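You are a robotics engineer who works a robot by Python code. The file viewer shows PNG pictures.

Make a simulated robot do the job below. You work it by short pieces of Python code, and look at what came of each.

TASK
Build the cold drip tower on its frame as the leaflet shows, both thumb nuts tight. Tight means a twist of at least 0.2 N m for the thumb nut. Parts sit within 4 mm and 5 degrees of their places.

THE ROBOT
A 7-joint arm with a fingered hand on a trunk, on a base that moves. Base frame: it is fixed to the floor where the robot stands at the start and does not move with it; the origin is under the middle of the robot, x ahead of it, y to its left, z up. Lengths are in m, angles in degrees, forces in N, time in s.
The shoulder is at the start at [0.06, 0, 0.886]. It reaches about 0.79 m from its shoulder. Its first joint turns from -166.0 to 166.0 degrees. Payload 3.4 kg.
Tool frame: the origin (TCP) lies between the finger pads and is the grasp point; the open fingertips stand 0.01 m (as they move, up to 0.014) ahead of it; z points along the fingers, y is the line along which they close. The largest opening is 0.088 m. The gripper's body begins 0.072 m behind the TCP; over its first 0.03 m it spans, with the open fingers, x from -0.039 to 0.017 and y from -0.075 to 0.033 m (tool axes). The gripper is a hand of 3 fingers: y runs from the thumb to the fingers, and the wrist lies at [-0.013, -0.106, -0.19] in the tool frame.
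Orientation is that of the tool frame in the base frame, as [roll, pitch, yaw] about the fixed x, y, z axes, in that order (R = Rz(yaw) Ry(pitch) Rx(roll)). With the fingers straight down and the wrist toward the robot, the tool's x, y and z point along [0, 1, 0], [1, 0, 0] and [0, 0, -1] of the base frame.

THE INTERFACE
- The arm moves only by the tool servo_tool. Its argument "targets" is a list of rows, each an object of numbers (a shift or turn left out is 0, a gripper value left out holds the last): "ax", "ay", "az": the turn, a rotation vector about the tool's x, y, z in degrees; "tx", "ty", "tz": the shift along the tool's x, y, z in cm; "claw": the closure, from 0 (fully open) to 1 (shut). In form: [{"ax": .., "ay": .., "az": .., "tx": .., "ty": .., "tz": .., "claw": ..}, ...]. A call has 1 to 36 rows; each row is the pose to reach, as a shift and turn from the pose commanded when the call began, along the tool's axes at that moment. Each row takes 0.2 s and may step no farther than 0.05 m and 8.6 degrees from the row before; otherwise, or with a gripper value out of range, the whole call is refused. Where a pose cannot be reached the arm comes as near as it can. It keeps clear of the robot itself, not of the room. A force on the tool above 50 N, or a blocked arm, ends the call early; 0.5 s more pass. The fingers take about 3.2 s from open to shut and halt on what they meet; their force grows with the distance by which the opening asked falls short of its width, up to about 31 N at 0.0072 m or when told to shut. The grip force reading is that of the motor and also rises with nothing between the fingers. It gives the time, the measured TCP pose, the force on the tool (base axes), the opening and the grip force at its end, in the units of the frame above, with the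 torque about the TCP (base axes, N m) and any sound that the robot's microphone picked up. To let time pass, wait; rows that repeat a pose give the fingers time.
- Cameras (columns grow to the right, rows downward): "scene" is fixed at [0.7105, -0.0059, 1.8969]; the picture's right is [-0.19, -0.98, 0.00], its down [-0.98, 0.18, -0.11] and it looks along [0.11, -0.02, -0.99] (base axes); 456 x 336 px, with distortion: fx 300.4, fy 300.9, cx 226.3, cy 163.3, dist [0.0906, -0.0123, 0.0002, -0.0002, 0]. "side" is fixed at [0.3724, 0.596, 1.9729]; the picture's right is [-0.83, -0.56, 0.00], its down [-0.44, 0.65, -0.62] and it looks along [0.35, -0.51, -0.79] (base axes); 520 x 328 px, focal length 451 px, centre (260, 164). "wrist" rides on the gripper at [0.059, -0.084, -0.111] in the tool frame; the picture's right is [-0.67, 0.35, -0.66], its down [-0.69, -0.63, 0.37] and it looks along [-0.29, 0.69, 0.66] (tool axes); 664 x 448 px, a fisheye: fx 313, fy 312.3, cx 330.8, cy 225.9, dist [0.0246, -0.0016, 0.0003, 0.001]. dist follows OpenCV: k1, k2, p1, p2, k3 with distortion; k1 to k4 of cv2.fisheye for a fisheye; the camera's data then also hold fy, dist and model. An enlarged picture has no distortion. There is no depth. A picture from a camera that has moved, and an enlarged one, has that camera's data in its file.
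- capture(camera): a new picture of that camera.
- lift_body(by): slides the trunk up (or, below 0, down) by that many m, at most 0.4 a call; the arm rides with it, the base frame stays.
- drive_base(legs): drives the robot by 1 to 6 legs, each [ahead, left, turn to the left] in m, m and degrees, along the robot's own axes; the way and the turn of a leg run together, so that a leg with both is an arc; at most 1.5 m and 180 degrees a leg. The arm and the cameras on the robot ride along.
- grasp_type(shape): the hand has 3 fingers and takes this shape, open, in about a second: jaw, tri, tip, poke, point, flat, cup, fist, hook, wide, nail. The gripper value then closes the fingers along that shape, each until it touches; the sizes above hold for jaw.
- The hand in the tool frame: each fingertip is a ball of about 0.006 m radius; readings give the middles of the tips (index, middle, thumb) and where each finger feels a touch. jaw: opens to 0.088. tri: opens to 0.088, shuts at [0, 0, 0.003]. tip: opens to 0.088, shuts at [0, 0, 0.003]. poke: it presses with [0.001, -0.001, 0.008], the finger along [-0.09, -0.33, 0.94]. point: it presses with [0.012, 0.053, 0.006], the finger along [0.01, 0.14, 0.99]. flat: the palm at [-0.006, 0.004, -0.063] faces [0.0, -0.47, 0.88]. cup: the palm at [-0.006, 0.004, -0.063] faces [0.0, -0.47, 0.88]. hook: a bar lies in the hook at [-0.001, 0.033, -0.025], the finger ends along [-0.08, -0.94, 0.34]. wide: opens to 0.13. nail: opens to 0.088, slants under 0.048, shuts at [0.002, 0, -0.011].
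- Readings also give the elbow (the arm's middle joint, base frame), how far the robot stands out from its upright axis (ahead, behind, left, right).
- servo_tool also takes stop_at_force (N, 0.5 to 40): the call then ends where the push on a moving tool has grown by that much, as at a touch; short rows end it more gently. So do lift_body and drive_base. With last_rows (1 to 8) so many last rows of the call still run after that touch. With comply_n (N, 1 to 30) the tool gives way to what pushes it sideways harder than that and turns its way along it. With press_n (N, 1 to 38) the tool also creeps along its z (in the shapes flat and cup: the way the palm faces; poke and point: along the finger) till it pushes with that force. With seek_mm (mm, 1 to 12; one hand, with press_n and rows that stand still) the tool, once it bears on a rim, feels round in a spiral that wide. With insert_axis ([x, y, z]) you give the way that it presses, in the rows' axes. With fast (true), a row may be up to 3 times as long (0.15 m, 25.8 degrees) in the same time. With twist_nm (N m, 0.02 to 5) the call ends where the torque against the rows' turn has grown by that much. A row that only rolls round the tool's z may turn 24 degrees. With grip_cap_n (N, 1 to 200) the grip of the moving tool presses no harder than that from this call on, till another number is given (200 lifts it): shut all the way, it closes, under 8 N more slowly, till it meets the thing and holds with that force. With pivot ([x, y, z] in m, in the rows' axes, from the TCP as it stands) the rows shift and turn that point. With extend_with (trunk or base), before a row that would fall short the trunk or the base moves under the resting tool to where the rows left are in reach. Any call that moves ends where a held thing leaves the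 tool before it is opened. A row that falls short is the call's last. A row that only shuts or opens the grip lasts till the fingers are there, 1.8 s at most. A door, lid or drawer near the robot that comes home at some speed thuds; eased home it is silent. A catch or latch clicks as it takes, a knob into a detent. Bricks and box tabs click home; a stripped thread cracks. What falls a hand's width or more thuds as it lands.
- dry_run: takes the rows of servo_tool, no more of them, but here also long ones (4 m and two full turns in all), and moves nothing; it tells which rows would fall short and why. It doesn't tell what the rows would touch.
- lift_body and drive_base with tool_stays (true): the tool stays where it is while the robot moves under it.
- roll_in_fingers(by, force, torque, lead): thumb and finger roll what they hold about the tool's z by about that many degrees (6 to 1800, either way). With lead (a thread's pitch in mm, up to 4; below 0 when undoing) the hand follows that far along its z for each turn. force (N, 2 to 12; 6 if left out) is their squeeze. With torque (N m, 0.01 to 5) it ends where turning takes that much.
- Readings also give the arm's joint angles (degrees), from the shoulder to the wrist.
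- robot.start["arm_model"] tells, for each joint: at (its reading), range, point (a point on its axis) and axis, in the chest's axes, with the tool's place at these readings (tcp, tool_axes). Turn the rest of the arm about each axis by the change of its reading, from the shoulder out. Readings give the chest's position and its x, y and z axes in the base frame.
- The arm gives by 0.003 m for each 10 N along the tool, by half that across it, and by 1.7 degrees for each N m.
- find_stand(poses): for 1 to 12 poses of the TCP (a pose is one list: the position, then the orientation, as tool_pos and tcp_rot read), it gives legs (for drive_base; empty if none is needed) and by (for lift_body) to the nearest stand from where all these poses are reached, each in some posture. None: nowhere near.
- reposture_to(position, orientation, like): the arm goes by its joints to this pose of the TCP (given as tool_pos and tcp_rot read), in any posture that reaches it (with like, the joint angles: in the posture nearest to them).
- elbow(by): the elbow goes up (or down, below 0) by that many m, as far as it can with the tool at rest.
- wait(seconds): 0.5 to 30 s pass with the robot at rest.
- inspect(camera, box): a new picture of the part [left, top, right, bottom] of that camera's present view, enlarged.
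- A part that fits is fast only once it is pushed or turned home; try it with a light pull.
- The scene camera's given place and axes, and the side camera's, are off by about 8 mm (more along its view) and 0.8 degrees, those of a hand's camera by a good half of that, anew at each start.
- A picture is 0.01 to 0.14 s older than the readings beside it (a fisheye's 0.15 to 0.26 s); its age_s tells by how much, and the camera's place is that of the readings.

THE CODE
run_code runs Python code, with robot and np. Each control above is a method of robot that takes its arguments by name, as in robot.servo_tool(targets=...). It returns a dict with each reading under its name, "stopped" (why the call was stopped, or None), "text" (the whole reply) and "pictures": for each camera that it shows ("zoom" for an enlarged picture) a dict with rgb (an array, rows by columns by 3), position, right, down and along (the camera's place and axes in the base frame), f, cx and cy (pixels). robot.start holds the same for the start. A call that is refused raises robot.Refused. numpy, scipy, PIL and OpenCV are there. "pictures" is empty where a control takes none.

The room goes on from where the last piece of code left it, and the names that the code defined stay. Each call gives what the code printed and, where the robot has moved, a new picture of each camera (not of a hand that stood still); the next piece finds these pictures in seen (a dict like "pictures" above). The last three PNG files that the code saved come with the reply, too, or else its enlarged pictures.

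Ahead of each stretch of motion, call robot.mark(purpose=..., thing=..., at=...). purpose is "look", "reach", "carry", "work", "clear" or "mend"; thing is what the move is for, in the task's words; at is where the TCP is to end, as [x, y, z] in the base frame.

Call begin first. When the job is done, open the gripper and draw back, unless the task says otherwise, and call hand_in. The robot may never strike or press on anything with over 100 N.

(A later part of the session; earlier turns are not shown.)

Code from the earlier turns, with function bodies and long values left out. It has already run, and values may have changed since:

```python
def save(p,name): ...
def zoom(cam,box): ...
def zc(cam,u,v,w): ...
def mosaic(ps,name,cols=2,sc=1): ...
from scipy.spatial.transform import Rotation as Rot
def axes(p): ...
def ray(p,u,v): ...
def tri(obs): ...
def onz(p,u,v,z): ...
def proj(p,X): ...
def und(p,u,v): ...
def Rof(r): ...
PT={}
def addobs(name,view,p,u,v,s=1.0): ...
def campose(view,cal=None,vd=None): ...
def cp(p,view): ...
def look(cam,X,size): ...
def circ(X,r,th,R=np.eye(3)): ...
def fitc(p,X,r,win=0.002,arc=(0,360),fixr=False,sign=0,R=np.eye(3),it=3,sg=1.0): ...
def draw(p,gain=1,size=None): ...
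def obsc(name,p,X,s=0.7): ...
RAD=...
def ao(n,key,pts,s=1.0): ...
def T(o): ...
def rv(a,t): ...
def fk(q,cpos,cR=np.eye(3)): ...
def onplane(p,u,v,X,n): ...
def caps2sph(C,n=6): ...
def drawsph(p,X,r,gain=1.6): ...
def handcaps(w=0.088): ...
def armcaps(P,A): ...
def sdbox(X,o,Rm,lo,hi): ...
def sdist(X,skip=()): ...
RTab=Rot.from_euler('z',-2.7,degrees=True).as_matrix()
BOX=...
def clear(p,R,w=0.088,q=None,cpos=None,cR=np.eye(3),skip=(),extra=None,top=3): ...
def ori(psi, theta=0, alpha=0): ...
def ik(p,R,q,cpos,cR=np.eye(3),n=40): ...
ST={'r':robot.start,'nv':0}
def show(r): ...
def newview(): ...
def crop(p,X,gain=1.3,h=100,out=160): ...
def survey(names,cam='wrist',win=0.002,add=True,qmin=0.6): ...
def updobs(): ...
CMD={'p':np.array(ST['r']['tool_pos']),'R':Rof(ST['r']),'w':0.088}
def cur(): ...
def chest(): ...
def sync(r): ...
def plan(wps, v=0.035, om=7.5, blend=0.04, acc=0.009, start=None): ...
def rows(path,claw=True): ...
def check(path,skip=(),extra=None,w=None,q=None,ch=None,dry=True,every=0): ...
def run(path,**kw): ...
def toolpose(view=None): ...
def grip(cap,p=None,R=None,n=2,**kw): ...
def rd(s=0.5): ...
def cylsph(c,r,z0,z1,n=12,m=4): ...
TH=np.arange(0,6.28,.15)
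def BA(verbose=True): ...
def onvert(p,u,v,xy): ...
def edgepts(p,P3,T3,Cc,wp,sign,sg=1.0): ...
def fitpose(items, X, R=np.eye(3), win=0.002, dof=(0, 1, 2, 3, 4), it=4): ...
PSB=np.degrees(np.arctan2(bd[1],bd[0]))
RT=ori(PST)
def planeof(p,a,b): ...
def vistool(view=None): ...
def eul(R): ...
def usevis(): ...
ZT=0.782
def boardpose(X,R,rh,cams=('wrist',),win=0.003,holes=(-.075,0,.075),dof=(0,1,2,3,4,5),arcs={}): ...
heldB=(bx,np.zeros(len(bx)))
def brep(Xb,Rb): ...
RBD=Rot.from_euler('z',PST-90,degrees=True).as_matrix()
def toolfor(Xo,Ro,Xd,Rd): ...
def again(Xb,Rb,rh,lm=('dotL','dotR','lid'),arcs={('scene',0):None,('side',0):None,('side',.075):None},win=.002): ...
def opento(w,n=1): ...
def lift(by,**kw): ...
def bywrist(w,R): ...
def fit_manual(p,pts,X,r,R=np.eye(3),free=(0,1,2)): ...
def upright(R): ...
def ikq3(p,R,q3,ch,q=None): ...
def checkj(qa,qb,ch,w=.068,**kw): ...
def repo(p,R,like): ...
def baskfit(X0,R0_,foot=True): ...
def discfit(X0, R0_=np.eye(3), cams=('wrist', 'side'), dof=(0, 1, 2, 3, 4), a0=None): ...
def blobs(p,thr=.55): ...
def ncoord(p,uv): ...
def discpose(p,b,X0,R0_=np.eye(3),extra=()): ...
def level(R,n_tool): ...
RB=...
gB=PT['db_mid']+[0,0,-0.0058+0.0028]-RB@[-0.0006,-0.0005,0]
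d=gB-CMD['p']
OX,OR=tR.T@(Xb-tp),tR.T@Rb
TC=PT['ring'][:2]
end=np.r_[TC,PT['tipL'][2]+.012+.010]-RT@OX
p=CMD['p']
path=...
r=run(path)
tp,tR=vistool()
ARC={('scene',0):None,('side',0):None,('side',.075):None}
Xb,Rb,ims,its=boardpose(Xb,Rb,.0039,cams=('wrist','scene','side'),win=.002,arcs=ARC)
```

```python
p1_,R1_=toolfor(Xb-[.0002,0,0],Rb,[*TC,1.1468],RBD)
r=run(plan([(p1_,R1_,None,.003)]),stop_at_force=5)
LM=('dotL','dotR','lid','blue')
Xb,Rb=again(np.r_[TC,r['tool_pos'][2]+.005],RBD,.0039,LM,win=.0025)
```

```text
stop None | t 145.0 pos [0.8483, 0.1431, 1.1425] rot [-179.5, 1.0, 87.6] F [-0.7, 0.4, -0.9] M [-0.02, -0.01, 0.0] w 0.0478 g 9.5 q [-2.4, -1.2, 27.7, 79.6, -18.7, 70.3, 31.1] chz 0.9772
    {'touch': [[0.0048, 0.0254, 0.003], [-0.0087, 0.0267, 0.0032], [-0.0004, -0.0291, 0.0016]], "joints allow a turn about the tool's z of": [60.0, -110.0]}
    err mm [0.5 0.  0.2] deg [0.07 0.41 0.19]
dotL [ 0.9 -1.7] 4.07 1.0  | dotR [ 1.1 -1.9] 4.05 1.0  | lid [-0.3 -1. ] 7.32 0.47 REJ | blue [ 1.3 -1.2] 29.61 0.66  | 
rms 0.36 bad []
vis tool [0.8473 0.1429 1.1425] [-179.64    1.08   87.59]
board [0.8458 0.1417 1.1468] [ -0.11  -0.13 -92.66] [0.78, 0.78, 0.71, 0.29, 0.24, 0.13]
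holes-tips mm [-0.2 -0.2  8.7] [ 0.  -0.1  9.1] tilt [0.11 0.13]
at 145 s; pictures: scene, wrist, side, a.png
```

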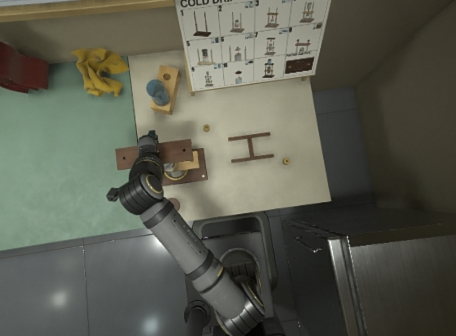

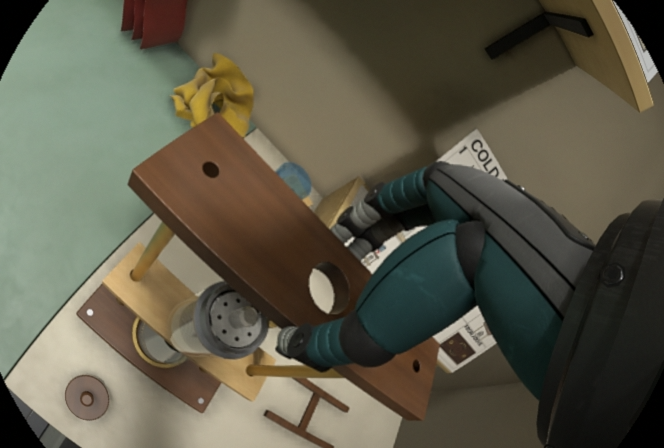

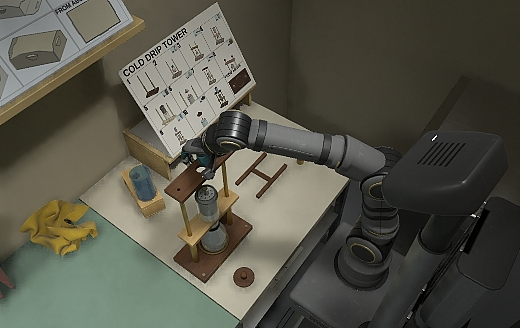

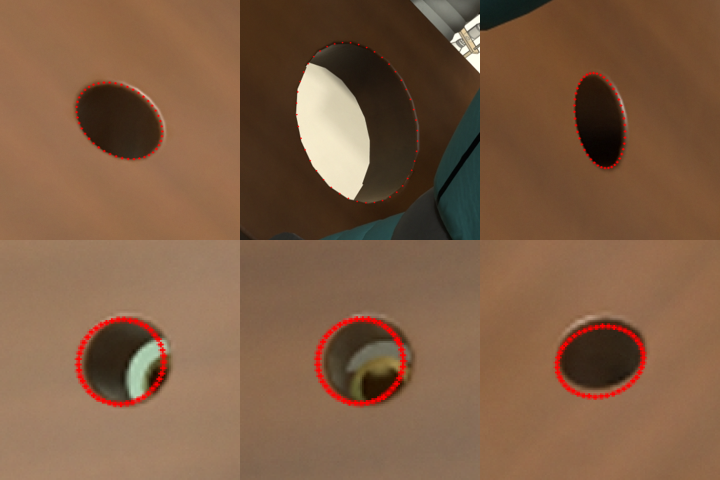

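```python
p=CMD['p']+[-.0001,.0006,0];R1_=CMD['R']
path=plan([(p-[0,0,.001],R1_,None,.0015),(p-[0,0,.007],R1_,None,.0018),(p-[0,0,.025],R1_,None,.0035),(p-[0,0,.034],R1_,None,.002)],blend=.0003)
r=run(path,stop_at_force=6)
Xb,Rb=again(np.r_[TC,r['tool_pos'][2]+.0043],RBD,.0039,LM,win=.002)
```

```text
stop stopped in row 15: the force on the tool changed by as much as was asked; the commanded pose now lies on the row's line, as far along as the tool got | t 148.6 pos [0.8469, 0.1435, 1.1141] rot [-179.6, 1.1, 87.6] F [0.3, 0.7, 0.5] M [-0.04, -0.01, -0.01] w 0.0481 g 10.2 q [-2.2, -3.0, 27.2, 86.9, -18.3, 64.6, 32.4] chz 0.9771
    {'touch': [[0.0043, 0.026, 0.0033], [-0.0082, 0.0266, 0.0031], [-0.0003, -0.0281, 0.0022]], "joints allow a turn about the tool's z of": [70.0, -120.0], 'stopped in row 15': "the force on the tool changed by as much as was asked; the commanded pose now lies on the row's line, as far along as the tool got"}
    err mm [-0.3  0.   5.6] deg [-0.02  0.05  0.01]
dotL [0.3 0.2] 4.06 1.0  | dotR [0.3 0.4] 4.04 1.0  | lid [0.5 0.3] 6.02 1.0  | blue [1.3 0.3] 28.22 0.49 REJ | 
rms 0.36 bad []
vis tool [0.8481 0.1432 1.113 ] [-179.72    1.18   87.55]
board [0.8466 0.1419 1.1178] [  0.36  -0.13 -92.67] [0.29, 0.74, 0.43, 0.43, 0.64, 0.32]
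holes-tips mm [  0.7   0.  -20.3] [  0.9   0.1 -20. ] tilt [-0.36  0.14]
at 149 s; pictures: scene, wrist, side, a.png
```

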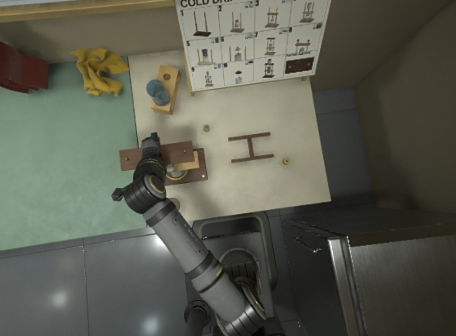

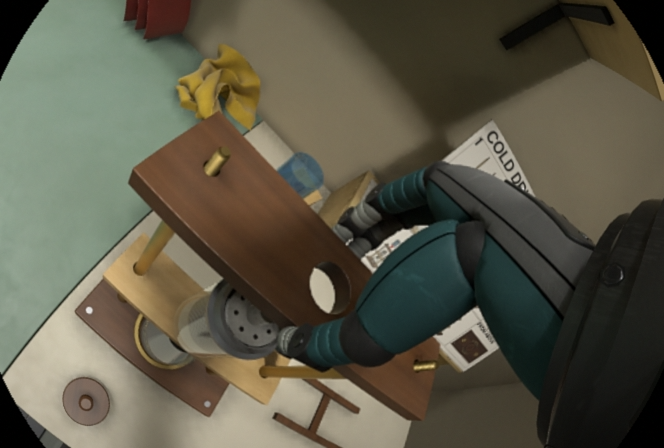

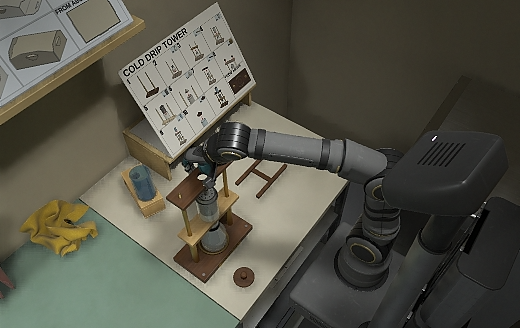

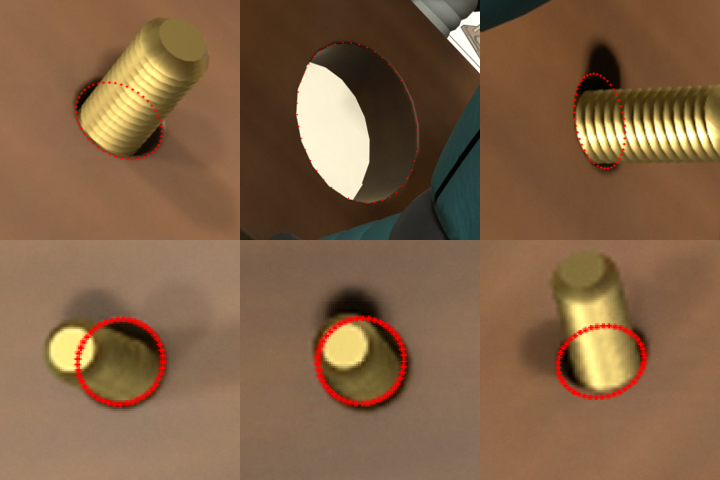

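```python
SH2=Xb.copy();BOX['shelf2']=(SH2,RTab,np.array([-.027,-.095,-.012]),np.array([.027,.095,0]))
robot.mark(purpose='clear',thing='dark shelf',at=[0.85,0.14,1.17])
r=opento(.066)
r=run(plan([(CMD['p']+[0,0,.03],None,None,.015),([.855,.125,1.175],ori(0),None,.02)],blend=.02))
robot.mark(purpose='reach',thing='thumb nut',at=[float(x) for x in PT['nutA']-[0,0,.005]])
r=robot.grasp_type(shape='tip');ST['r']=r;CMD['w']=.088;show(r);print(r['fingertips'])
PT['sh2']=SH2.copy();RAD['sh2']=.0125
newview();survey(['dotL','dotR','lid','blue','sh2','nutA'],win=.003);survey(['sh2'],'side');BA(['sh2','nutA','nutB']);usevis()
RN=ori(45);gN=PT['nutA']-[0,0,.008]-RN@[0,0,.003]
path=plan([([.90,-.03,1.175],ori(15),.07),([.965,-.025,1.0],RN,.05),(gN+[0,0,.09],RN,.044),(gN+[0,0,.03],RN,.042,.018)],blend=.06)
check(path,every=6)
```

```text
stop None | t 149.8 pos [0.8478, 0.1429, 1.1127] rot [-179.6, 1.1, 87.6] F [-0.1, 0.3, 0.5] M [0.02, 0.01, 0.01] w 0.0656 g 0.0 q [-2.2, -3.2, 27.2, 87.1, -18.2, 64.6, 32.4] chz 0.9772
    {'mean force': [0.22, 0.13, 0.09], "joints allow a turn about the tool's z of": [70.0, -120.0]}
stop None | t 151.8 pos [0.8531, 0.1256, 1.1751] rot [-179.8, 0.0, 89.9] F [-0.2, 0.0, -0.2] M [0.0, 0.01, -0.01] w 0.0657 g 0.1 q [-0.9, 0.4, 25.5, 71.7, -14.7, 74.1, 23.6] chz 0.9772
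    {"joints allow a turn about the tool's z of": [60.0, -90.0]}
    err mm [-1.9  0.6  0.1] deg [ 0.   0.2 -0.1]
stop None | t 152.7 pos [0.853, 0.1256, 1.1751] rot [-179.8, 0.0, 89.9] F [-0.9, -0.5, 0.8] M [0.03, 0.0, 0.01] w 0.0829 g 0.1 q [-0.9, 0.4, 25.5, 71.7, -14.7, 74.1, 23.6] chz 0.9772
[[0.0011, 0.0485, 0.0018], [-0.0066, -0.0029, -0.0386], [-0.0003, -0.0494, 0.0013]]
dotL [-2.2 -0.4] 4.07 1.0  | dotR [-2.2 -0.2] 4.05 1.0  | lid [ 0.2 -0.2] 7.23 0.38 REJ | blue [-1.2 -0.1] 28.17 0.51 REJ | sh2 [-2.3 -0.8] 12.53 0.61  | nutA [ 1.2 -1.7] 3.37 0.48 REJ | 
sh2 [-0.1 -0.7] 12.46 0.92  | 
rms 0.36 bad []
wrist [ 0.7 -0.   1.7] [ 0.17 -0.35  0.06] view [ 0.39 -1.11  0.37  0.09  0.08  0.02]
nutA [0.9722 0.0044 0.8009] [0.3 0.3 0.6]
nutB [ 0.7939 -0.2649  0.8009] [0.4 0.4 0.6]
sh2 [0.8458 0.1415 1.1183] [1.1 1.  2.1]
vis tool [0.8527 0.125  1.1762] [179.97  -0.01  89.84]
    0 [0.854 0.121 1.176] [ -0.  -0.  25.  72. -14.  73.  22.]
    6 [ 0.907 -0.023  1.151] [ 15.   7.  11.  69.  14.  71. -26.]
    12 [ 0.967 -0.015  0.962] [ 19.  27.  15.  78.  27.  56. -66.]
    18 [0.972 0.004 0.837] [ 19.  37.  18.  88.  31.  38. -76.]
rows 21 ikerr 0.0 qend [ 19.  38.  19.  89.  31.  36. -77.] [(36.4, 'table', 't1', 20), (36.6, 'postR', 't1', 3), (39.4, 'shelf1', 'cam', 19), (48.4, 'shelf2', 't1', 3), (53.8, 'leaf', 'm2', 16)]
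dry: every row is in reach
at 153 s; pictures: scene, wrist, side, 562_zoom.png, 563_zoom.png, 564_zoom.png
```

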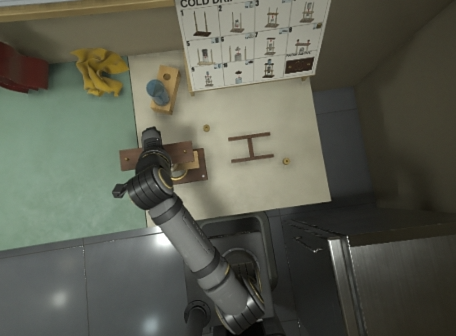

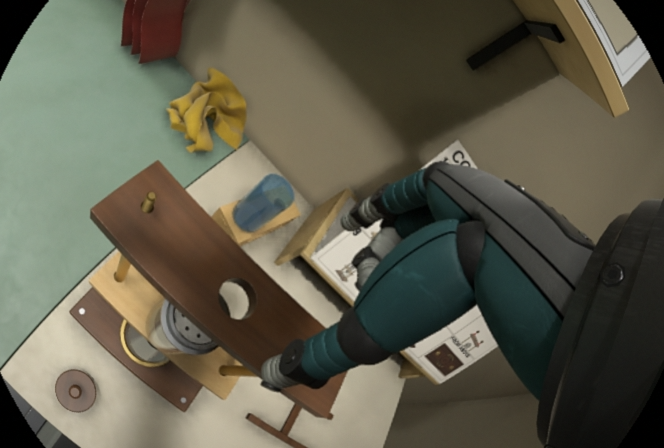

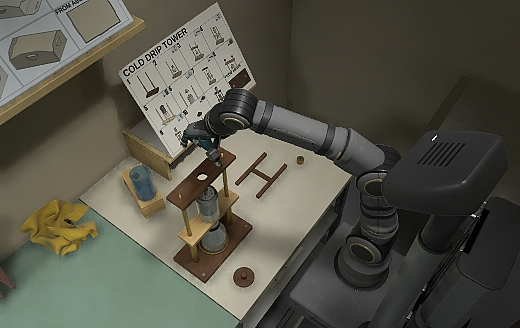

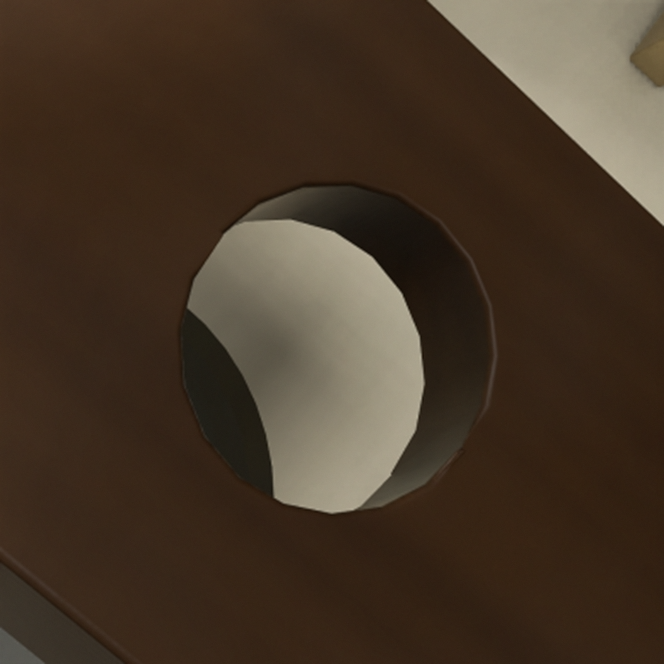

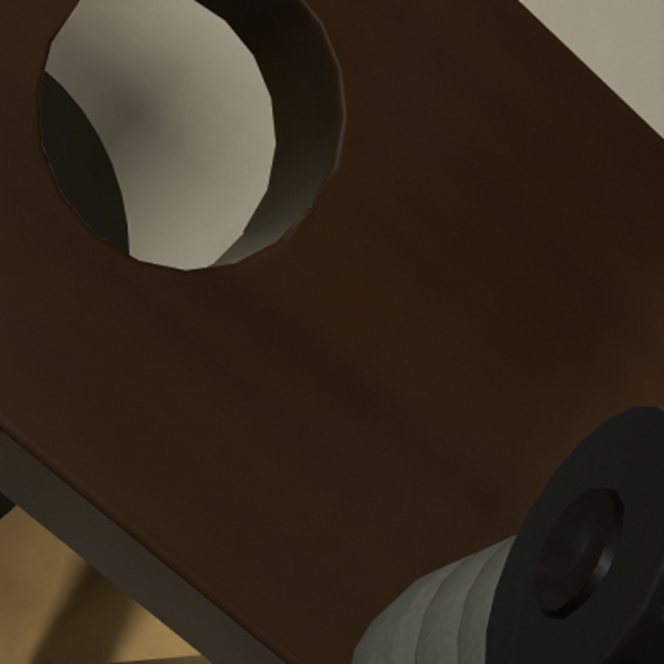

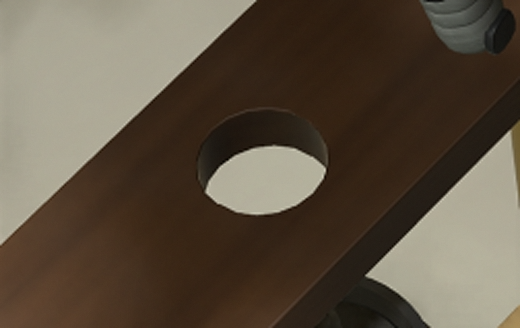

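```python
r=run(path);print(r['fingertips'])
newview();ims=survey(['nutA','blue','dotR'],win=.003);BA(False);usevis()
p1=look('wrist',PT['nutA']-[0,0,.008],.05);print(fitc(p1,PT['nutA'],.0112,.0008));p1['ov'].append(circ([*PT['nutA'][:2],ZT],.012,TH))
mosaic([draw(p1,1.5,500)],'a.png',1)
```

```text
stop None | t 158.1 pos [0.9714, 0.0052, 0.8261] rot [-179.8, -0.1, 135.1] F [0.2, 0.5, -0.6] M [0.01, 0.02, 0.03] w 0.0422 g 0.0 q [19.7, 38.0, 19.3, 88.5, 30.4, 36.4, -76.1] chz 0.9772
    {"joints allow a turn about the tool's z of": [160.0, -60.0]}
    err mm [-0.8  0.8  0.2] deg [-0.07  0.21  0.1 ]
[[0.0001, 0.0269, 0.0032], [-0.0073, -0.0032, -0.0407], [-0.0001, -0.0277, 0.0025]]
nutA [-1.5 -0.3] 3.37 1.0  | blue [-20.  -13.2] 26.19 0.87 REJ | dotR out

rms 0.35 bad []
vis tool [0.9722 0.0036 0.8262] [179.9    0.04 135.07]
(array([0.9722, 0.0044, 0.8009]), np.float64(0.01166909395694573), np.float64(0.72))
at 158 s; pictures: scene, wrist, side, a.png
```

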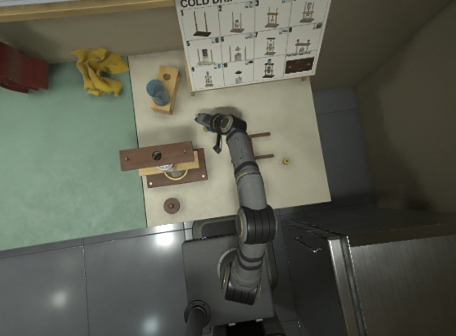

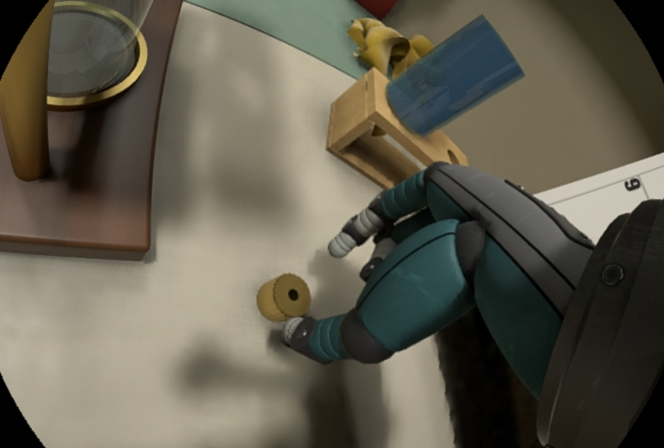

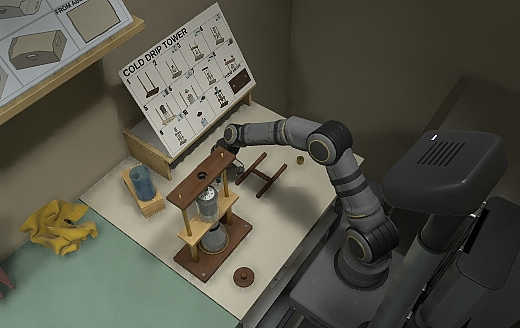

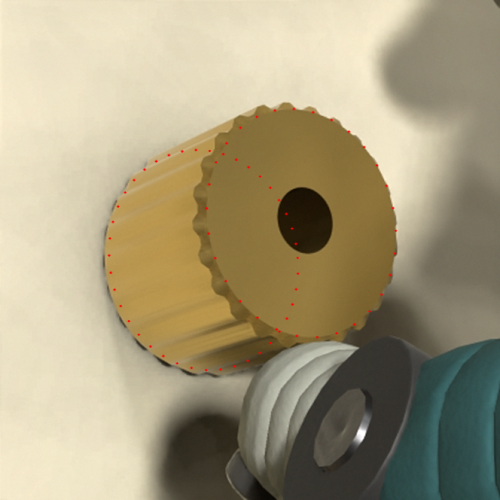

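```python
def nut_in_tool(X0,win=.003):
    p=look('wrist',X0-[0,0,.006],.05);X,rr,q=fitc(p,X0,.00335,win,sign=1,fixr=True);X,rr,q=fitc(p,X,.00335,.001,sign=1)
    tp,tR=vistool();print('nut',X,round(rr*1000,2),q,'in tool',(tR.T@(X-tp)*1000).round(1));return X,p,tp,tR
def pinch_nut(name,RN):
    gN=PT[name]-[0,0,.0075]-RN@[0,-.0004,.003]
    r=run(plan([(gN+[0,0,.016],RN,.039,.01),(gN,RN,.036,.006)]))
    newview();X,p,tp,tR=nut_in_tool(PT[name]);d=(X-PT[name])+gN-tp;print('d',d*1000)
    assert np.linalg.norm(d)<.005
    pp=CMD['p']+d
    r=run([(pp,CMD['R'],.034),(pp,CMD['R'],0.0)],grip_cap_n=8);print(r['fingertips'])
    newview();X,p2,tp,tR=nut_in_tool(PT[name]);mosaic([draw(p,1.5,450),draw(p2,1.5,450)],'a.png',2);return X,tp,tR
X,tp,tR=pinch_nut('nutA',RN)
```

```text
stop None | t 159.8 pos [0.9721, 0.0071, 0.7954] rot [-179.8, -0.1, 135.1] F [-0.1, 0.0, -0.1] M [0.03, -0.02, 0.01] w 0.0366 g 0.0 q [20.1, 42.0, 20.2, 88.8, 31.0, 32.7, -78.7] chz 0.9772
    {"joints allow a turn about the tool's z of": [160.0, -60.0]}
    err mm [-0.3  2.4 -1. ] deg [-0.07  0.21  0.1 ]
nut [0.972  0.0046 0.8009] 3.38 1.0 in tool [-0.6 -1.9 -4.4]
d [-0.6504 -1.4497 -0.1079]
stop None | t 161.6 pos [0.9717, 0.0048, 0.7958] rot [-179.8, -0.1, 135.1] F [0.4, -0.3, 0.0] M [-0.01, 0.0, -0.02] w 0.0204 g 7.7 q [20.4, 42.0, 20.3, 88.8, 31.0, 32.8, -79.0] chz 0.9772
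    {'touch': [[0.0014, 0.0105, 0.0027], None, [-0.0009, -0.0147, 0.0019]], "joints allow a turn about the tool's z of": [160.0, -60.0]}
    err mm [0.1 0.3 0. ] deg [-0.04  0.11  0.05]
[[-0.0001, 0.0137, 0.0027], [-0.0068, -0.0028, -0.0449], [0.0001, -0.0177, 0.0023]]
nut [0.9724 0.0051 0.8009] 3.4 1.0 in tool [-0.3 -0.9 -5.3]
at 162 s; pictures: scene, wrist, side, a.png
```

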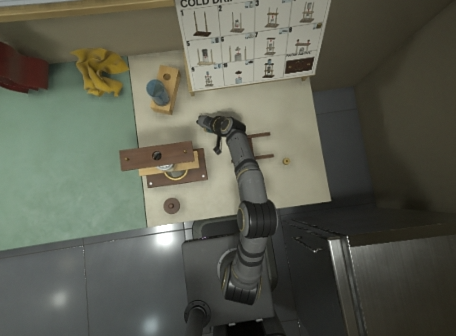

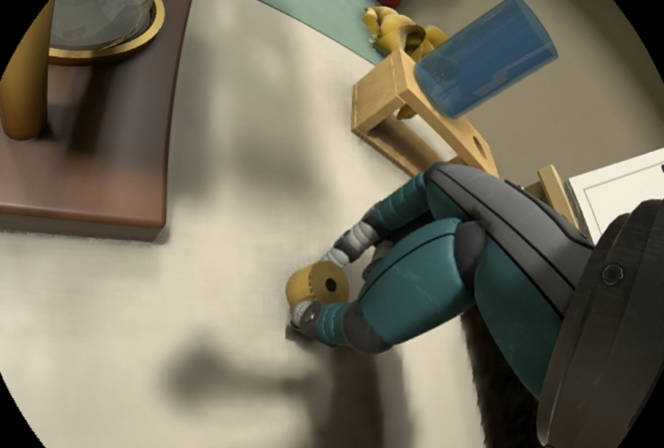

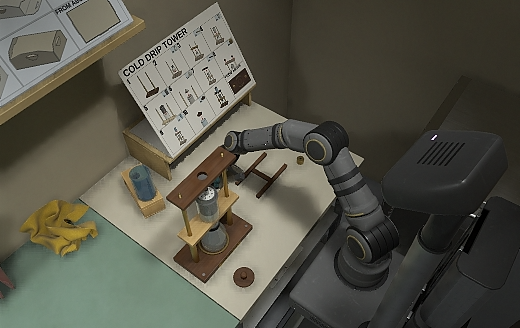

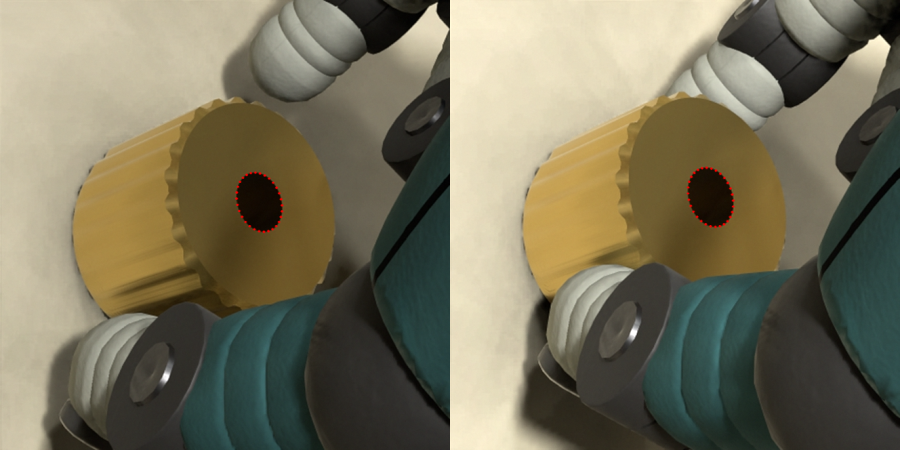

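```python
p2=look('wrist',X-[0,0,.006],.05);az=np.degrees(np.arctan2(*(p2['position']-X)[1::-1]))
Xn,_,qs=fitpose([(p2,0,.0122,[(az-70,az+30)],0)],X-[0,0,.0185],dof=(2,),win=.001);ZN=(Xn-X)[2];print(ZN,qs,az)
OX=tR.T@(X-tp);heldN=cylsph([0,0],.0125,-.005,.014)
RP=ori(25);end=PT['tipL']+[0,0,.007+.019]-RP@OX
robot.mark(purpose='carry',thing='thumb nut',at=[float(end[0]),float(end[1]),1.14])
p=CMD['p']
path=plan([(p+[0,0,.05],None,None,.018),([.96,.03,1.08],ori(35),None,.032),([.93,.11,1.19],RP,None,.03),([*end[:2],1.19],RP,None,.024),(end,RP,None,.008)],blend=.05,acc=.006)
check(path,w=.02,extra=heldN)
r=run(path)
def nutfit(X0,tip,R0_=np.eye(3),side=True,lm=('dotL','dotR','sh2','lid')):
    newview();survey(lm,win=.003);BA(False);usevis();tp,tR=vistool()
    if X0 is None: X0=tp+tR@OX
    ps=[look(cam,X0-[0,0,.012],sz) for cam,sz in [('wrist',.055),('side',.085),('scene',.07)]]
    az=[np.degrees(np.arctan2(*(p['position']-X0)[1::-1])) for p in ps]
    X1,_,q=fitc(ps[0],X0,.00335,.003,sign=1,fixr=True)
    its=[(ps[0],0,.00335,(0,360),1),(ps[0],ZN,.0122,[(az[0]-70,az[0]+30)],0),(ps[0],0,.0117,[(az[0]+130,az[0]+260)],0)]
    if side: its+=[(ps[1],0,.00335,(0,360),1),(ps[1],ZN,.0122,[(az[1]-60,az[1]+50)],0)]
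    X,R,qs=fitpose(its,X1,R0_,.0012,it=5)
    print('nut top',X,'tilt',np.degrees(R[:2,2]).round(1),'foot-tip mm',((X-.019*R[:,2]-PT[tip])*1000).round(1),qs,'in tool',(tR.T@(X-tp)*1000).round(1))
    mosaic([draw(p,1.5,520) for p in ps],'a.png',3);return X,R
RAD['lid']=.006
X,R=nutfit(None,'tipL')
```

```text
-0.01982505375826682 [0.64] -170.4978708575786
rows 29 ikerr 0.0 qend [-20.   6.  15.  70.  -6.  67.   7.] [(4.7, 'table', 'held', 0), (8.9, 'postL', 'held', 28), (9.9, 'shelf2', 'cam', 9), (25.2, 'postR', 'cam', 9), (39.2, 'shelf1', 'cam', 2)]
dry: every row is in reach
stop None | t 168.0 pos [0.8516, 0.2168, 1.1528] rot [-179.8, 0.4, 115.1] F [-0.3, 0.7, -0.5] M [0.02, -0.01, 0.02] w 0.0214 g 7.5 q [-19.5, 6.6, 15.0, 69.2, -6.0, 67.8, 6.6] chz 0.9772
    {'touch': [[0.001, 0.0097, 0.0029], None, [-0.0002, -0.0138, 0.0019]], "joints allow a turn about the tool's z of": [70.0, -70.0]}
    err mm [ 1.7 -0.6  0.3] deg [-0.45  0.01  0.1 ]
dotL [ 1.1 -0.1] 4.07 1.0  | dotR out
sh2 [0.6 0.4] 12.47 0.77  | lid [ 1.3 -0.1] 6.02 1.0  | 
rms 0.35 bad []
vis tool [0.8528 0.2173 1.1522] [-179.97    0.17  115.06]
nut top [0.8508 0.217  1.1592] tilt [0.1 1.1] foot-tip mm [ 1.5 -0.1  8.4] [1.0, 0.16, 0.52, 0.94, 0.89] in tool [ 0.5 -2.  -7. ]
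at 168 s; pictures: scene, wrist, side, a.png
```

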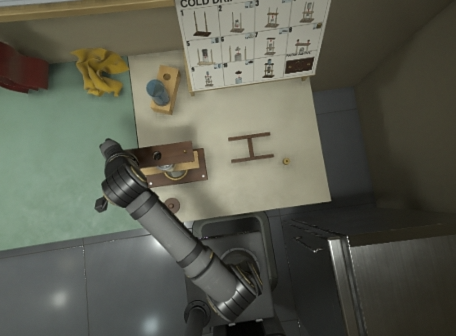

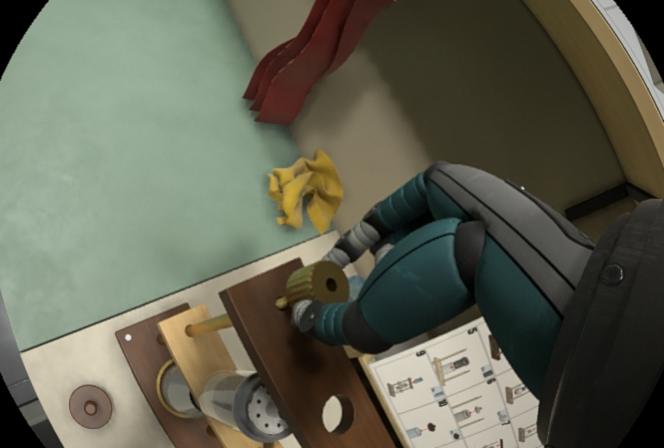

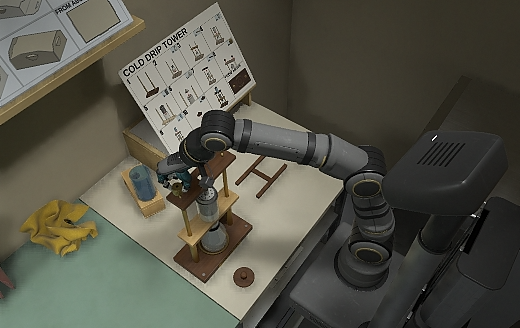

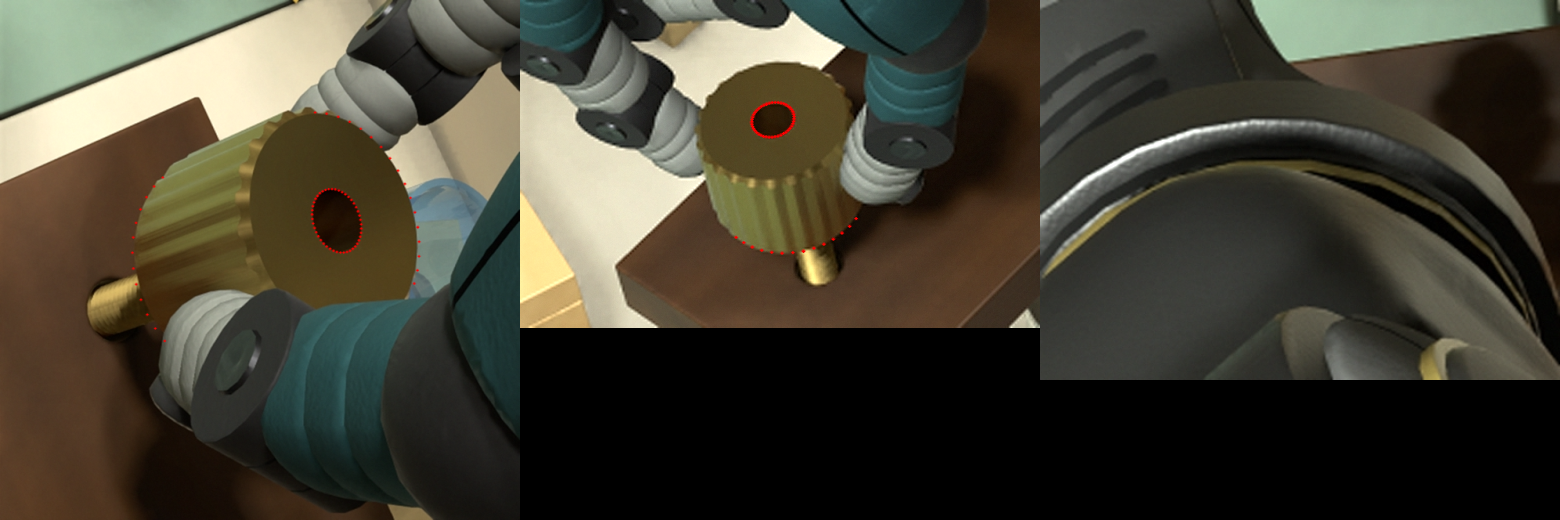

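```python
OX=np.array([.0004,-.0018,-.0066])
p=CMD['p']+[-.0017,.0001,0]
r=run(plan([(p-[0,0,.004],None,None,.002),(p-[0,0,.0065],None,None,.002)],blend=.001),stop_at_force=4)
X,R=nutfit(None,'tipL')
```

```text
stop None | t 169.2 pos [0.8483, 0.2191, 1.1477] rot [-179.8, 0.3, 115.1] F [-0.3, -0.4, 0.0] M [0.01, -0.01, -0.02] w 0.0214 g 7.6 q [-19.5, 5.4, 15.1, 71.8, -5.8, 66.4, 6.8] chz 0.9772
    {'touch': [[0.0008, 0.01, 0.0029], None, [0.0002, -0.0143, 0.0019]], "joints allow a turn about the tool's z of": [70.0, -70.0]}
    err mm [-2.8  1.7  2. ] deg [-0.19  0.1   0.04]
dotL [-0.6 -0.4] 4.05 1.0  | dotR out
sh2 [-1.2  1. ] 12.39 0.76  | lid [-0.2 -0.1] 6.01 1.0  | 
rms 0.35 bad []
vis tool [0.8498 0.2173 1.147 ] [-179.92    0.23  115.02]
nut top [0.8493 0.2167 1.1524] tilt [-0.1 -0.1] foot-tip mm [ 0.  -0.   1.7] [1.0, 0.92, 1.0, 0.09, 0.25] in tool [-0.4 -0.7 -5.4]
at 169 s; pictures: scene, wrist, side, a.png
```

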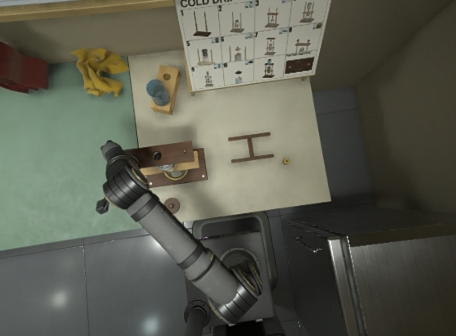

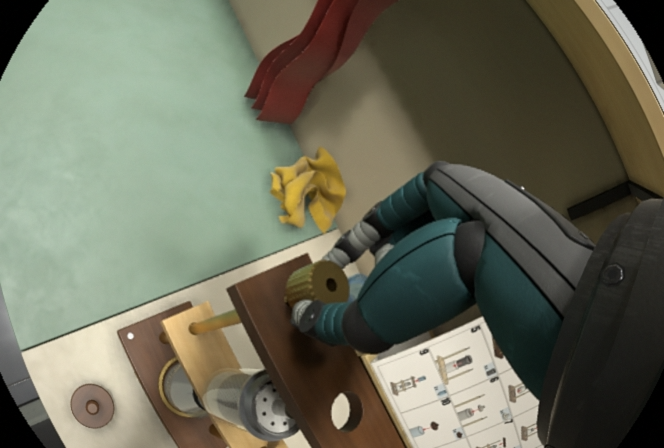

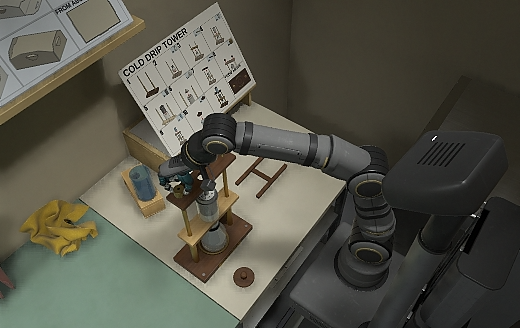

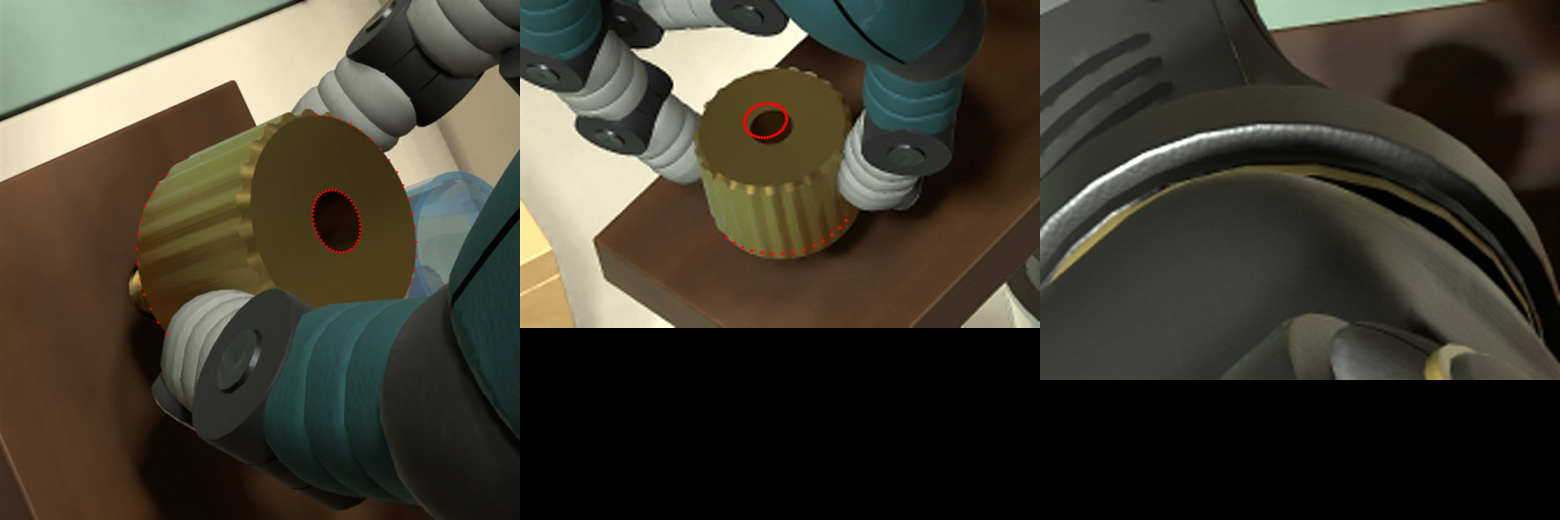

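```python
OX=np.array([-.0002,-.001,-.0057])
p=CMD['p']+[.0004,0,0]
r=run([(p-[0,0,z],CMD['R'],0) for z in np.arange(.001,.0161,.00125)],stop_at_force=3.5)
X,R=nutfit(None,'tipL')
```

```text
stop stopped in row 12: the force on the tool changed by as much as was asked; the commanded pose now lies on the row's line, as far along as the tool got | t 172.0 pos [0.8495, 0.2173, 1.1345] rot [-179.8, 0.3, 115.2] F [1.7, -0.6, 0.3] M [0.01, -0.04, 0.0] w 0.0212 g 8.2 q [-19.1, 4.6, 14.9, 74.8, -5.4, 64.1, 6.6] chz 0.9771
    {'touch': [[0.0006, 0.0107, 0.003], None, [-0.0012, -0.014, 0.0017]], "joints allow a turn about the tool's z of": [80.0, -80.0], 'stopped in row 12': "the force on the tool changed by as much as was asked; the commanded pose now lies on the row's line, as far along as the tool got"}
    err mm [-0.7 -0.   3.5] deg [-0.12  0.08  0.18]
dotL [ 0.1 -0.7] 4.07 1.0  | dotR out
sh2 [ 0.9 -1.3] 12.76 0.77  | lid [-0.1 -0.8] 6.04 1.0  | 
rms 0.35 bad []
vis tool [0.8501 0.2173 1.135 ] [-179.99    0.28  115.06]
nut top [0.8502 0.2166 1.1411] tilt [-0.2  0.4] foot-tip mm [ 1.  -0.2 -9.6] [1.0, 0.96, 0.91, 0.24, 0.07] in tool [-0.7 -0.2 -6.1]
at 172 s; pictures: scene, wrist, side, a.png
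```

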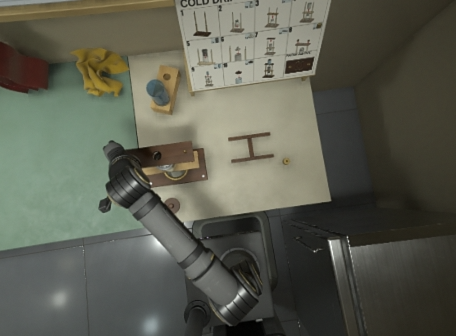

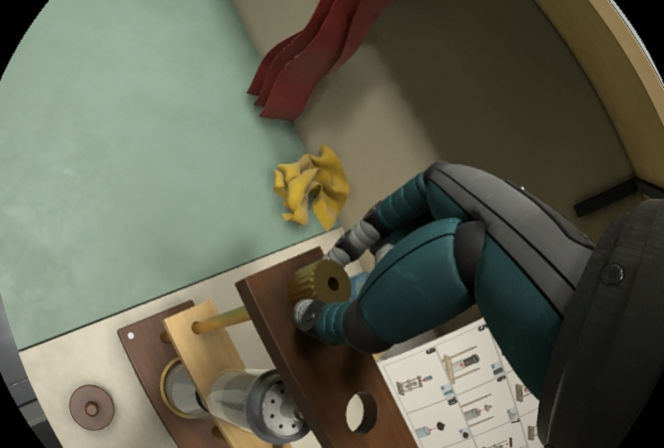

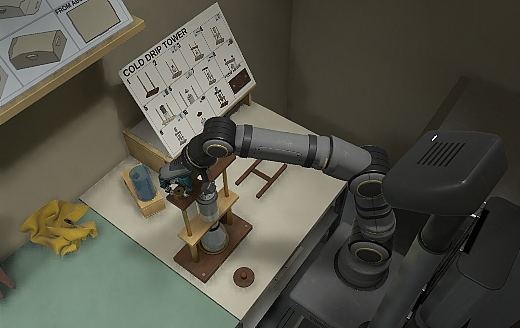

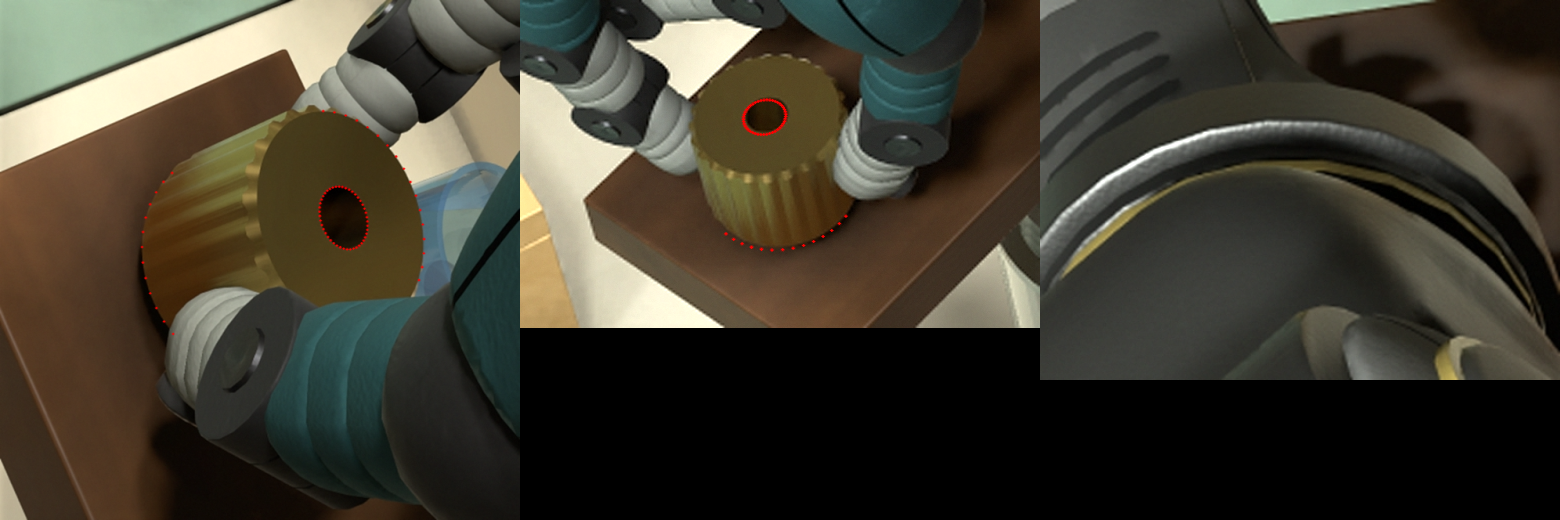

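```python
robot.mark(purpose='work',thing='thumb nut',at=[float(PT['tipL'][0]),float(PT['tipL'][1]),1.132])
r=robot.roll_in_fingers(by=1440,force=8,torque=0.3,lead=1.0);sync(r);CMD['w']=r['width'];print(r['text'])
X,R=nutfit(np.r_[PT['tipL'][:2],1.1395],'tipL')
```

```text
stop None | t 231.3 pos [0.8499, 0.2173, 1.132] rot [-179.8, 0.4, 115.2] F [0.2, 0.0, 0.0] M [0.01, 0.03, 0.02] w 0.0306 g 0.1 q [-19.1, 4.4, 14.8, 75.8, -5.3, 63.4, 6.5] chz 0.9772
    {'fingers rolled': 1166.0, 'strokes': 30}
t: 231.3
tool_pos: [0.8499, 0.2173, 1.132]
tcp_rot: [-179.8, 0.4, 115.2]
wrist_force: [0.2, 0.0, 0.0]
ft_torque: [0.01, 0.03, 0.02]
width: 0.0306
grip_force: 0.1
shape: tip
fingertips: [[0.0004, 0.019, 0.0033], [-0.0068, -0.0018, -0.0439], [0.0003, -0.0215, 0.0021]]
joint angles: [-19.1, 4.4, 14.8, 75.8, -5.3, 63.4, 6.5]
elbow: [0.503, 0.0056, 1.2331]
trunk travel left (down, up): [-0.451, 0.139]
robot x, y, heading: [0.3925, -0.0148, -2.8]
stands out: [0.484, 0.26, 0.284, 0.255]
chest position: [0.3939, -0.0131, 0.9772]
chest axes: [[0.999, -0.0447, 0.0004], [0.0447, 0.999, -0.0008], [-0.0004, 0.0009, 1.0]]
fingers rolled: 1166.0
strokes: 30
dotL [ 0.8 -1.7] 4.08 1.0  | dotR out
sh2 [ 0.7 -1.8] 12.63 0.79  | lid [ 0.7 -1.7] 6.04 1.0  | 
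rms 0.35 bad []
vis tool [0.8509 0.2165 1.1315] [-179.87    0.15  115.12]
nut top [0.8499 0.2164 1.1382] tilt [0.8 1. ] foot-tip mm [  0.4  -0.6 -12.6] [1.0, 0.36, 0.73, 0.59, 0.71] in tool [ 0.4 -0.9 -6.7]
at 231 s; pictures: scene, wrist, side, a.png
```

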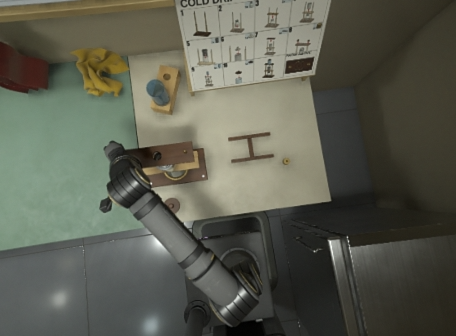

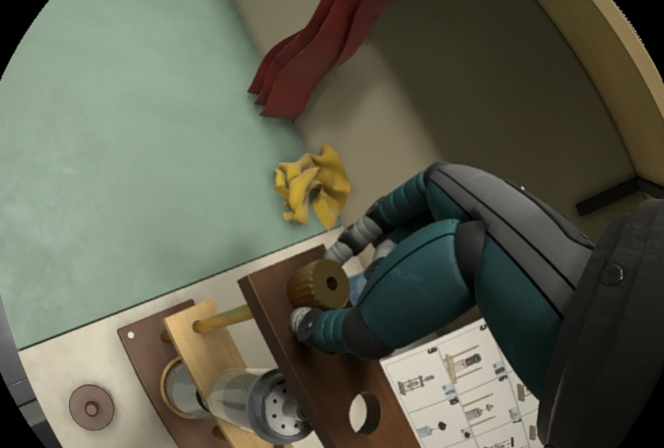

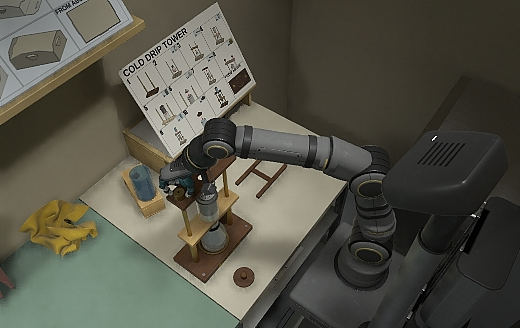

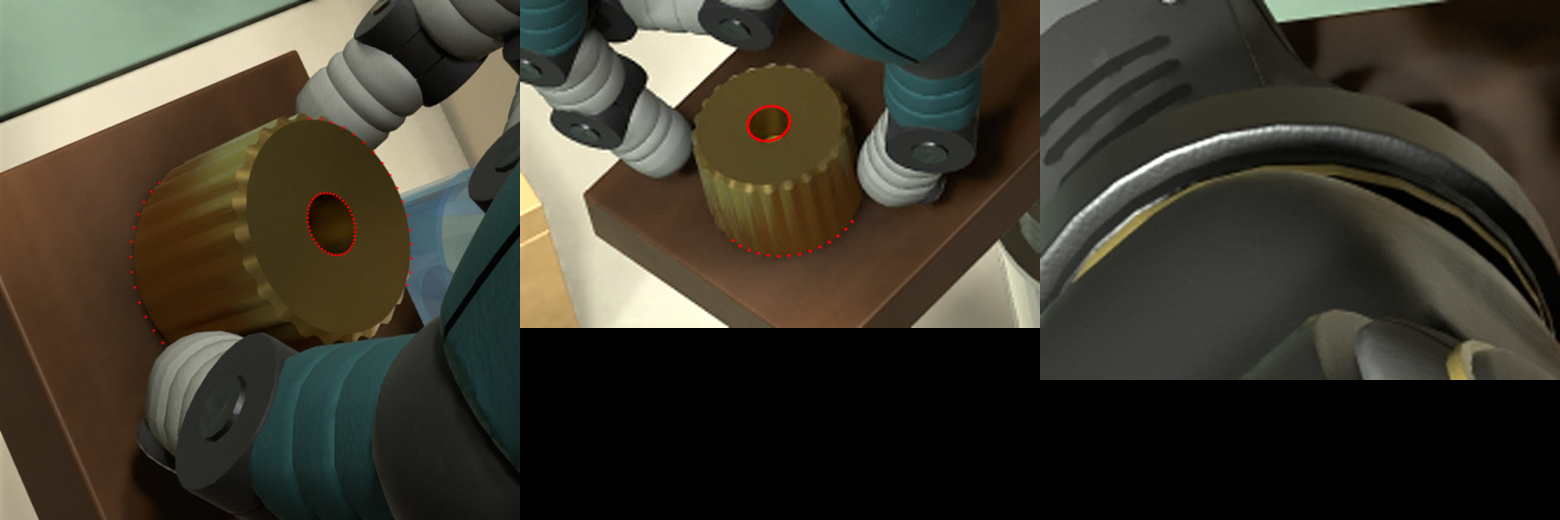

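```python
r=robot.roll_in_fingers(by=540,force=8,torque=0.3,lead=1.0);sync(r);CMD['w']=r['width'];print(r['text'][-300:])
X,R=nutfit(np.r_[PT['tipL'][:2],1.138],'tipL')
```

```text
stop it turns too hard, or the strokes slip, at about 0.25 N m | t 305.5 pos [0.8429, 0.2116, 1.1371] rot [179.1, -0.5, 128.5] F [0.3, 1.1, 0.1] M [0.0, 0.01, 0.01] w 0.0484 g 0.1 q [-36.6, 2.6, -9.3, 77.2, 10.2, 63.5, -14.9] chz 0.9771
    {'mean force': [-0.11, 0.23, -0.27], 'fingers rolled': 309.0, 'strokes': 9}
ding: [0.3925, -0.0148, -2.8]
stands out: [0.476, 0.26, 0.282, 0.255]
chest position: [0.3939, -0.0131, 0.9771]
chest axes: [[0.999, -0.0446, 0.0004], [0.0446, 0.999, -0.0008], [-0.0004, 0.0008, 1.0]]
fingers rolled: 309.0
strokes: 9
stopped: it turns too hard, or the strokes slip, at about 0.25 N m
dotL [ 0.3 -0.9] 4.07 1.0  | dotR out
sh2 [-0.5 -0.3] 12.41 0.86  | lid [ 0.4 -1. ] 6.03 1.0  | 
rms 0.35 bad []
vis tool [0.8437 0.21   1.1369] [178.95  -0.56 128.55]
nut top [0.8497 0.2165 1.1383] tilt [0.2 0.9] foot-tip mm [  0.4  -0.4 -12.4] [1.0, 0.76, 0.64, 0.72, 0.57] in tool [ 1.4  8.8 -1.3]
at 305 s; pictures: scene, wrist, side, a.png
```

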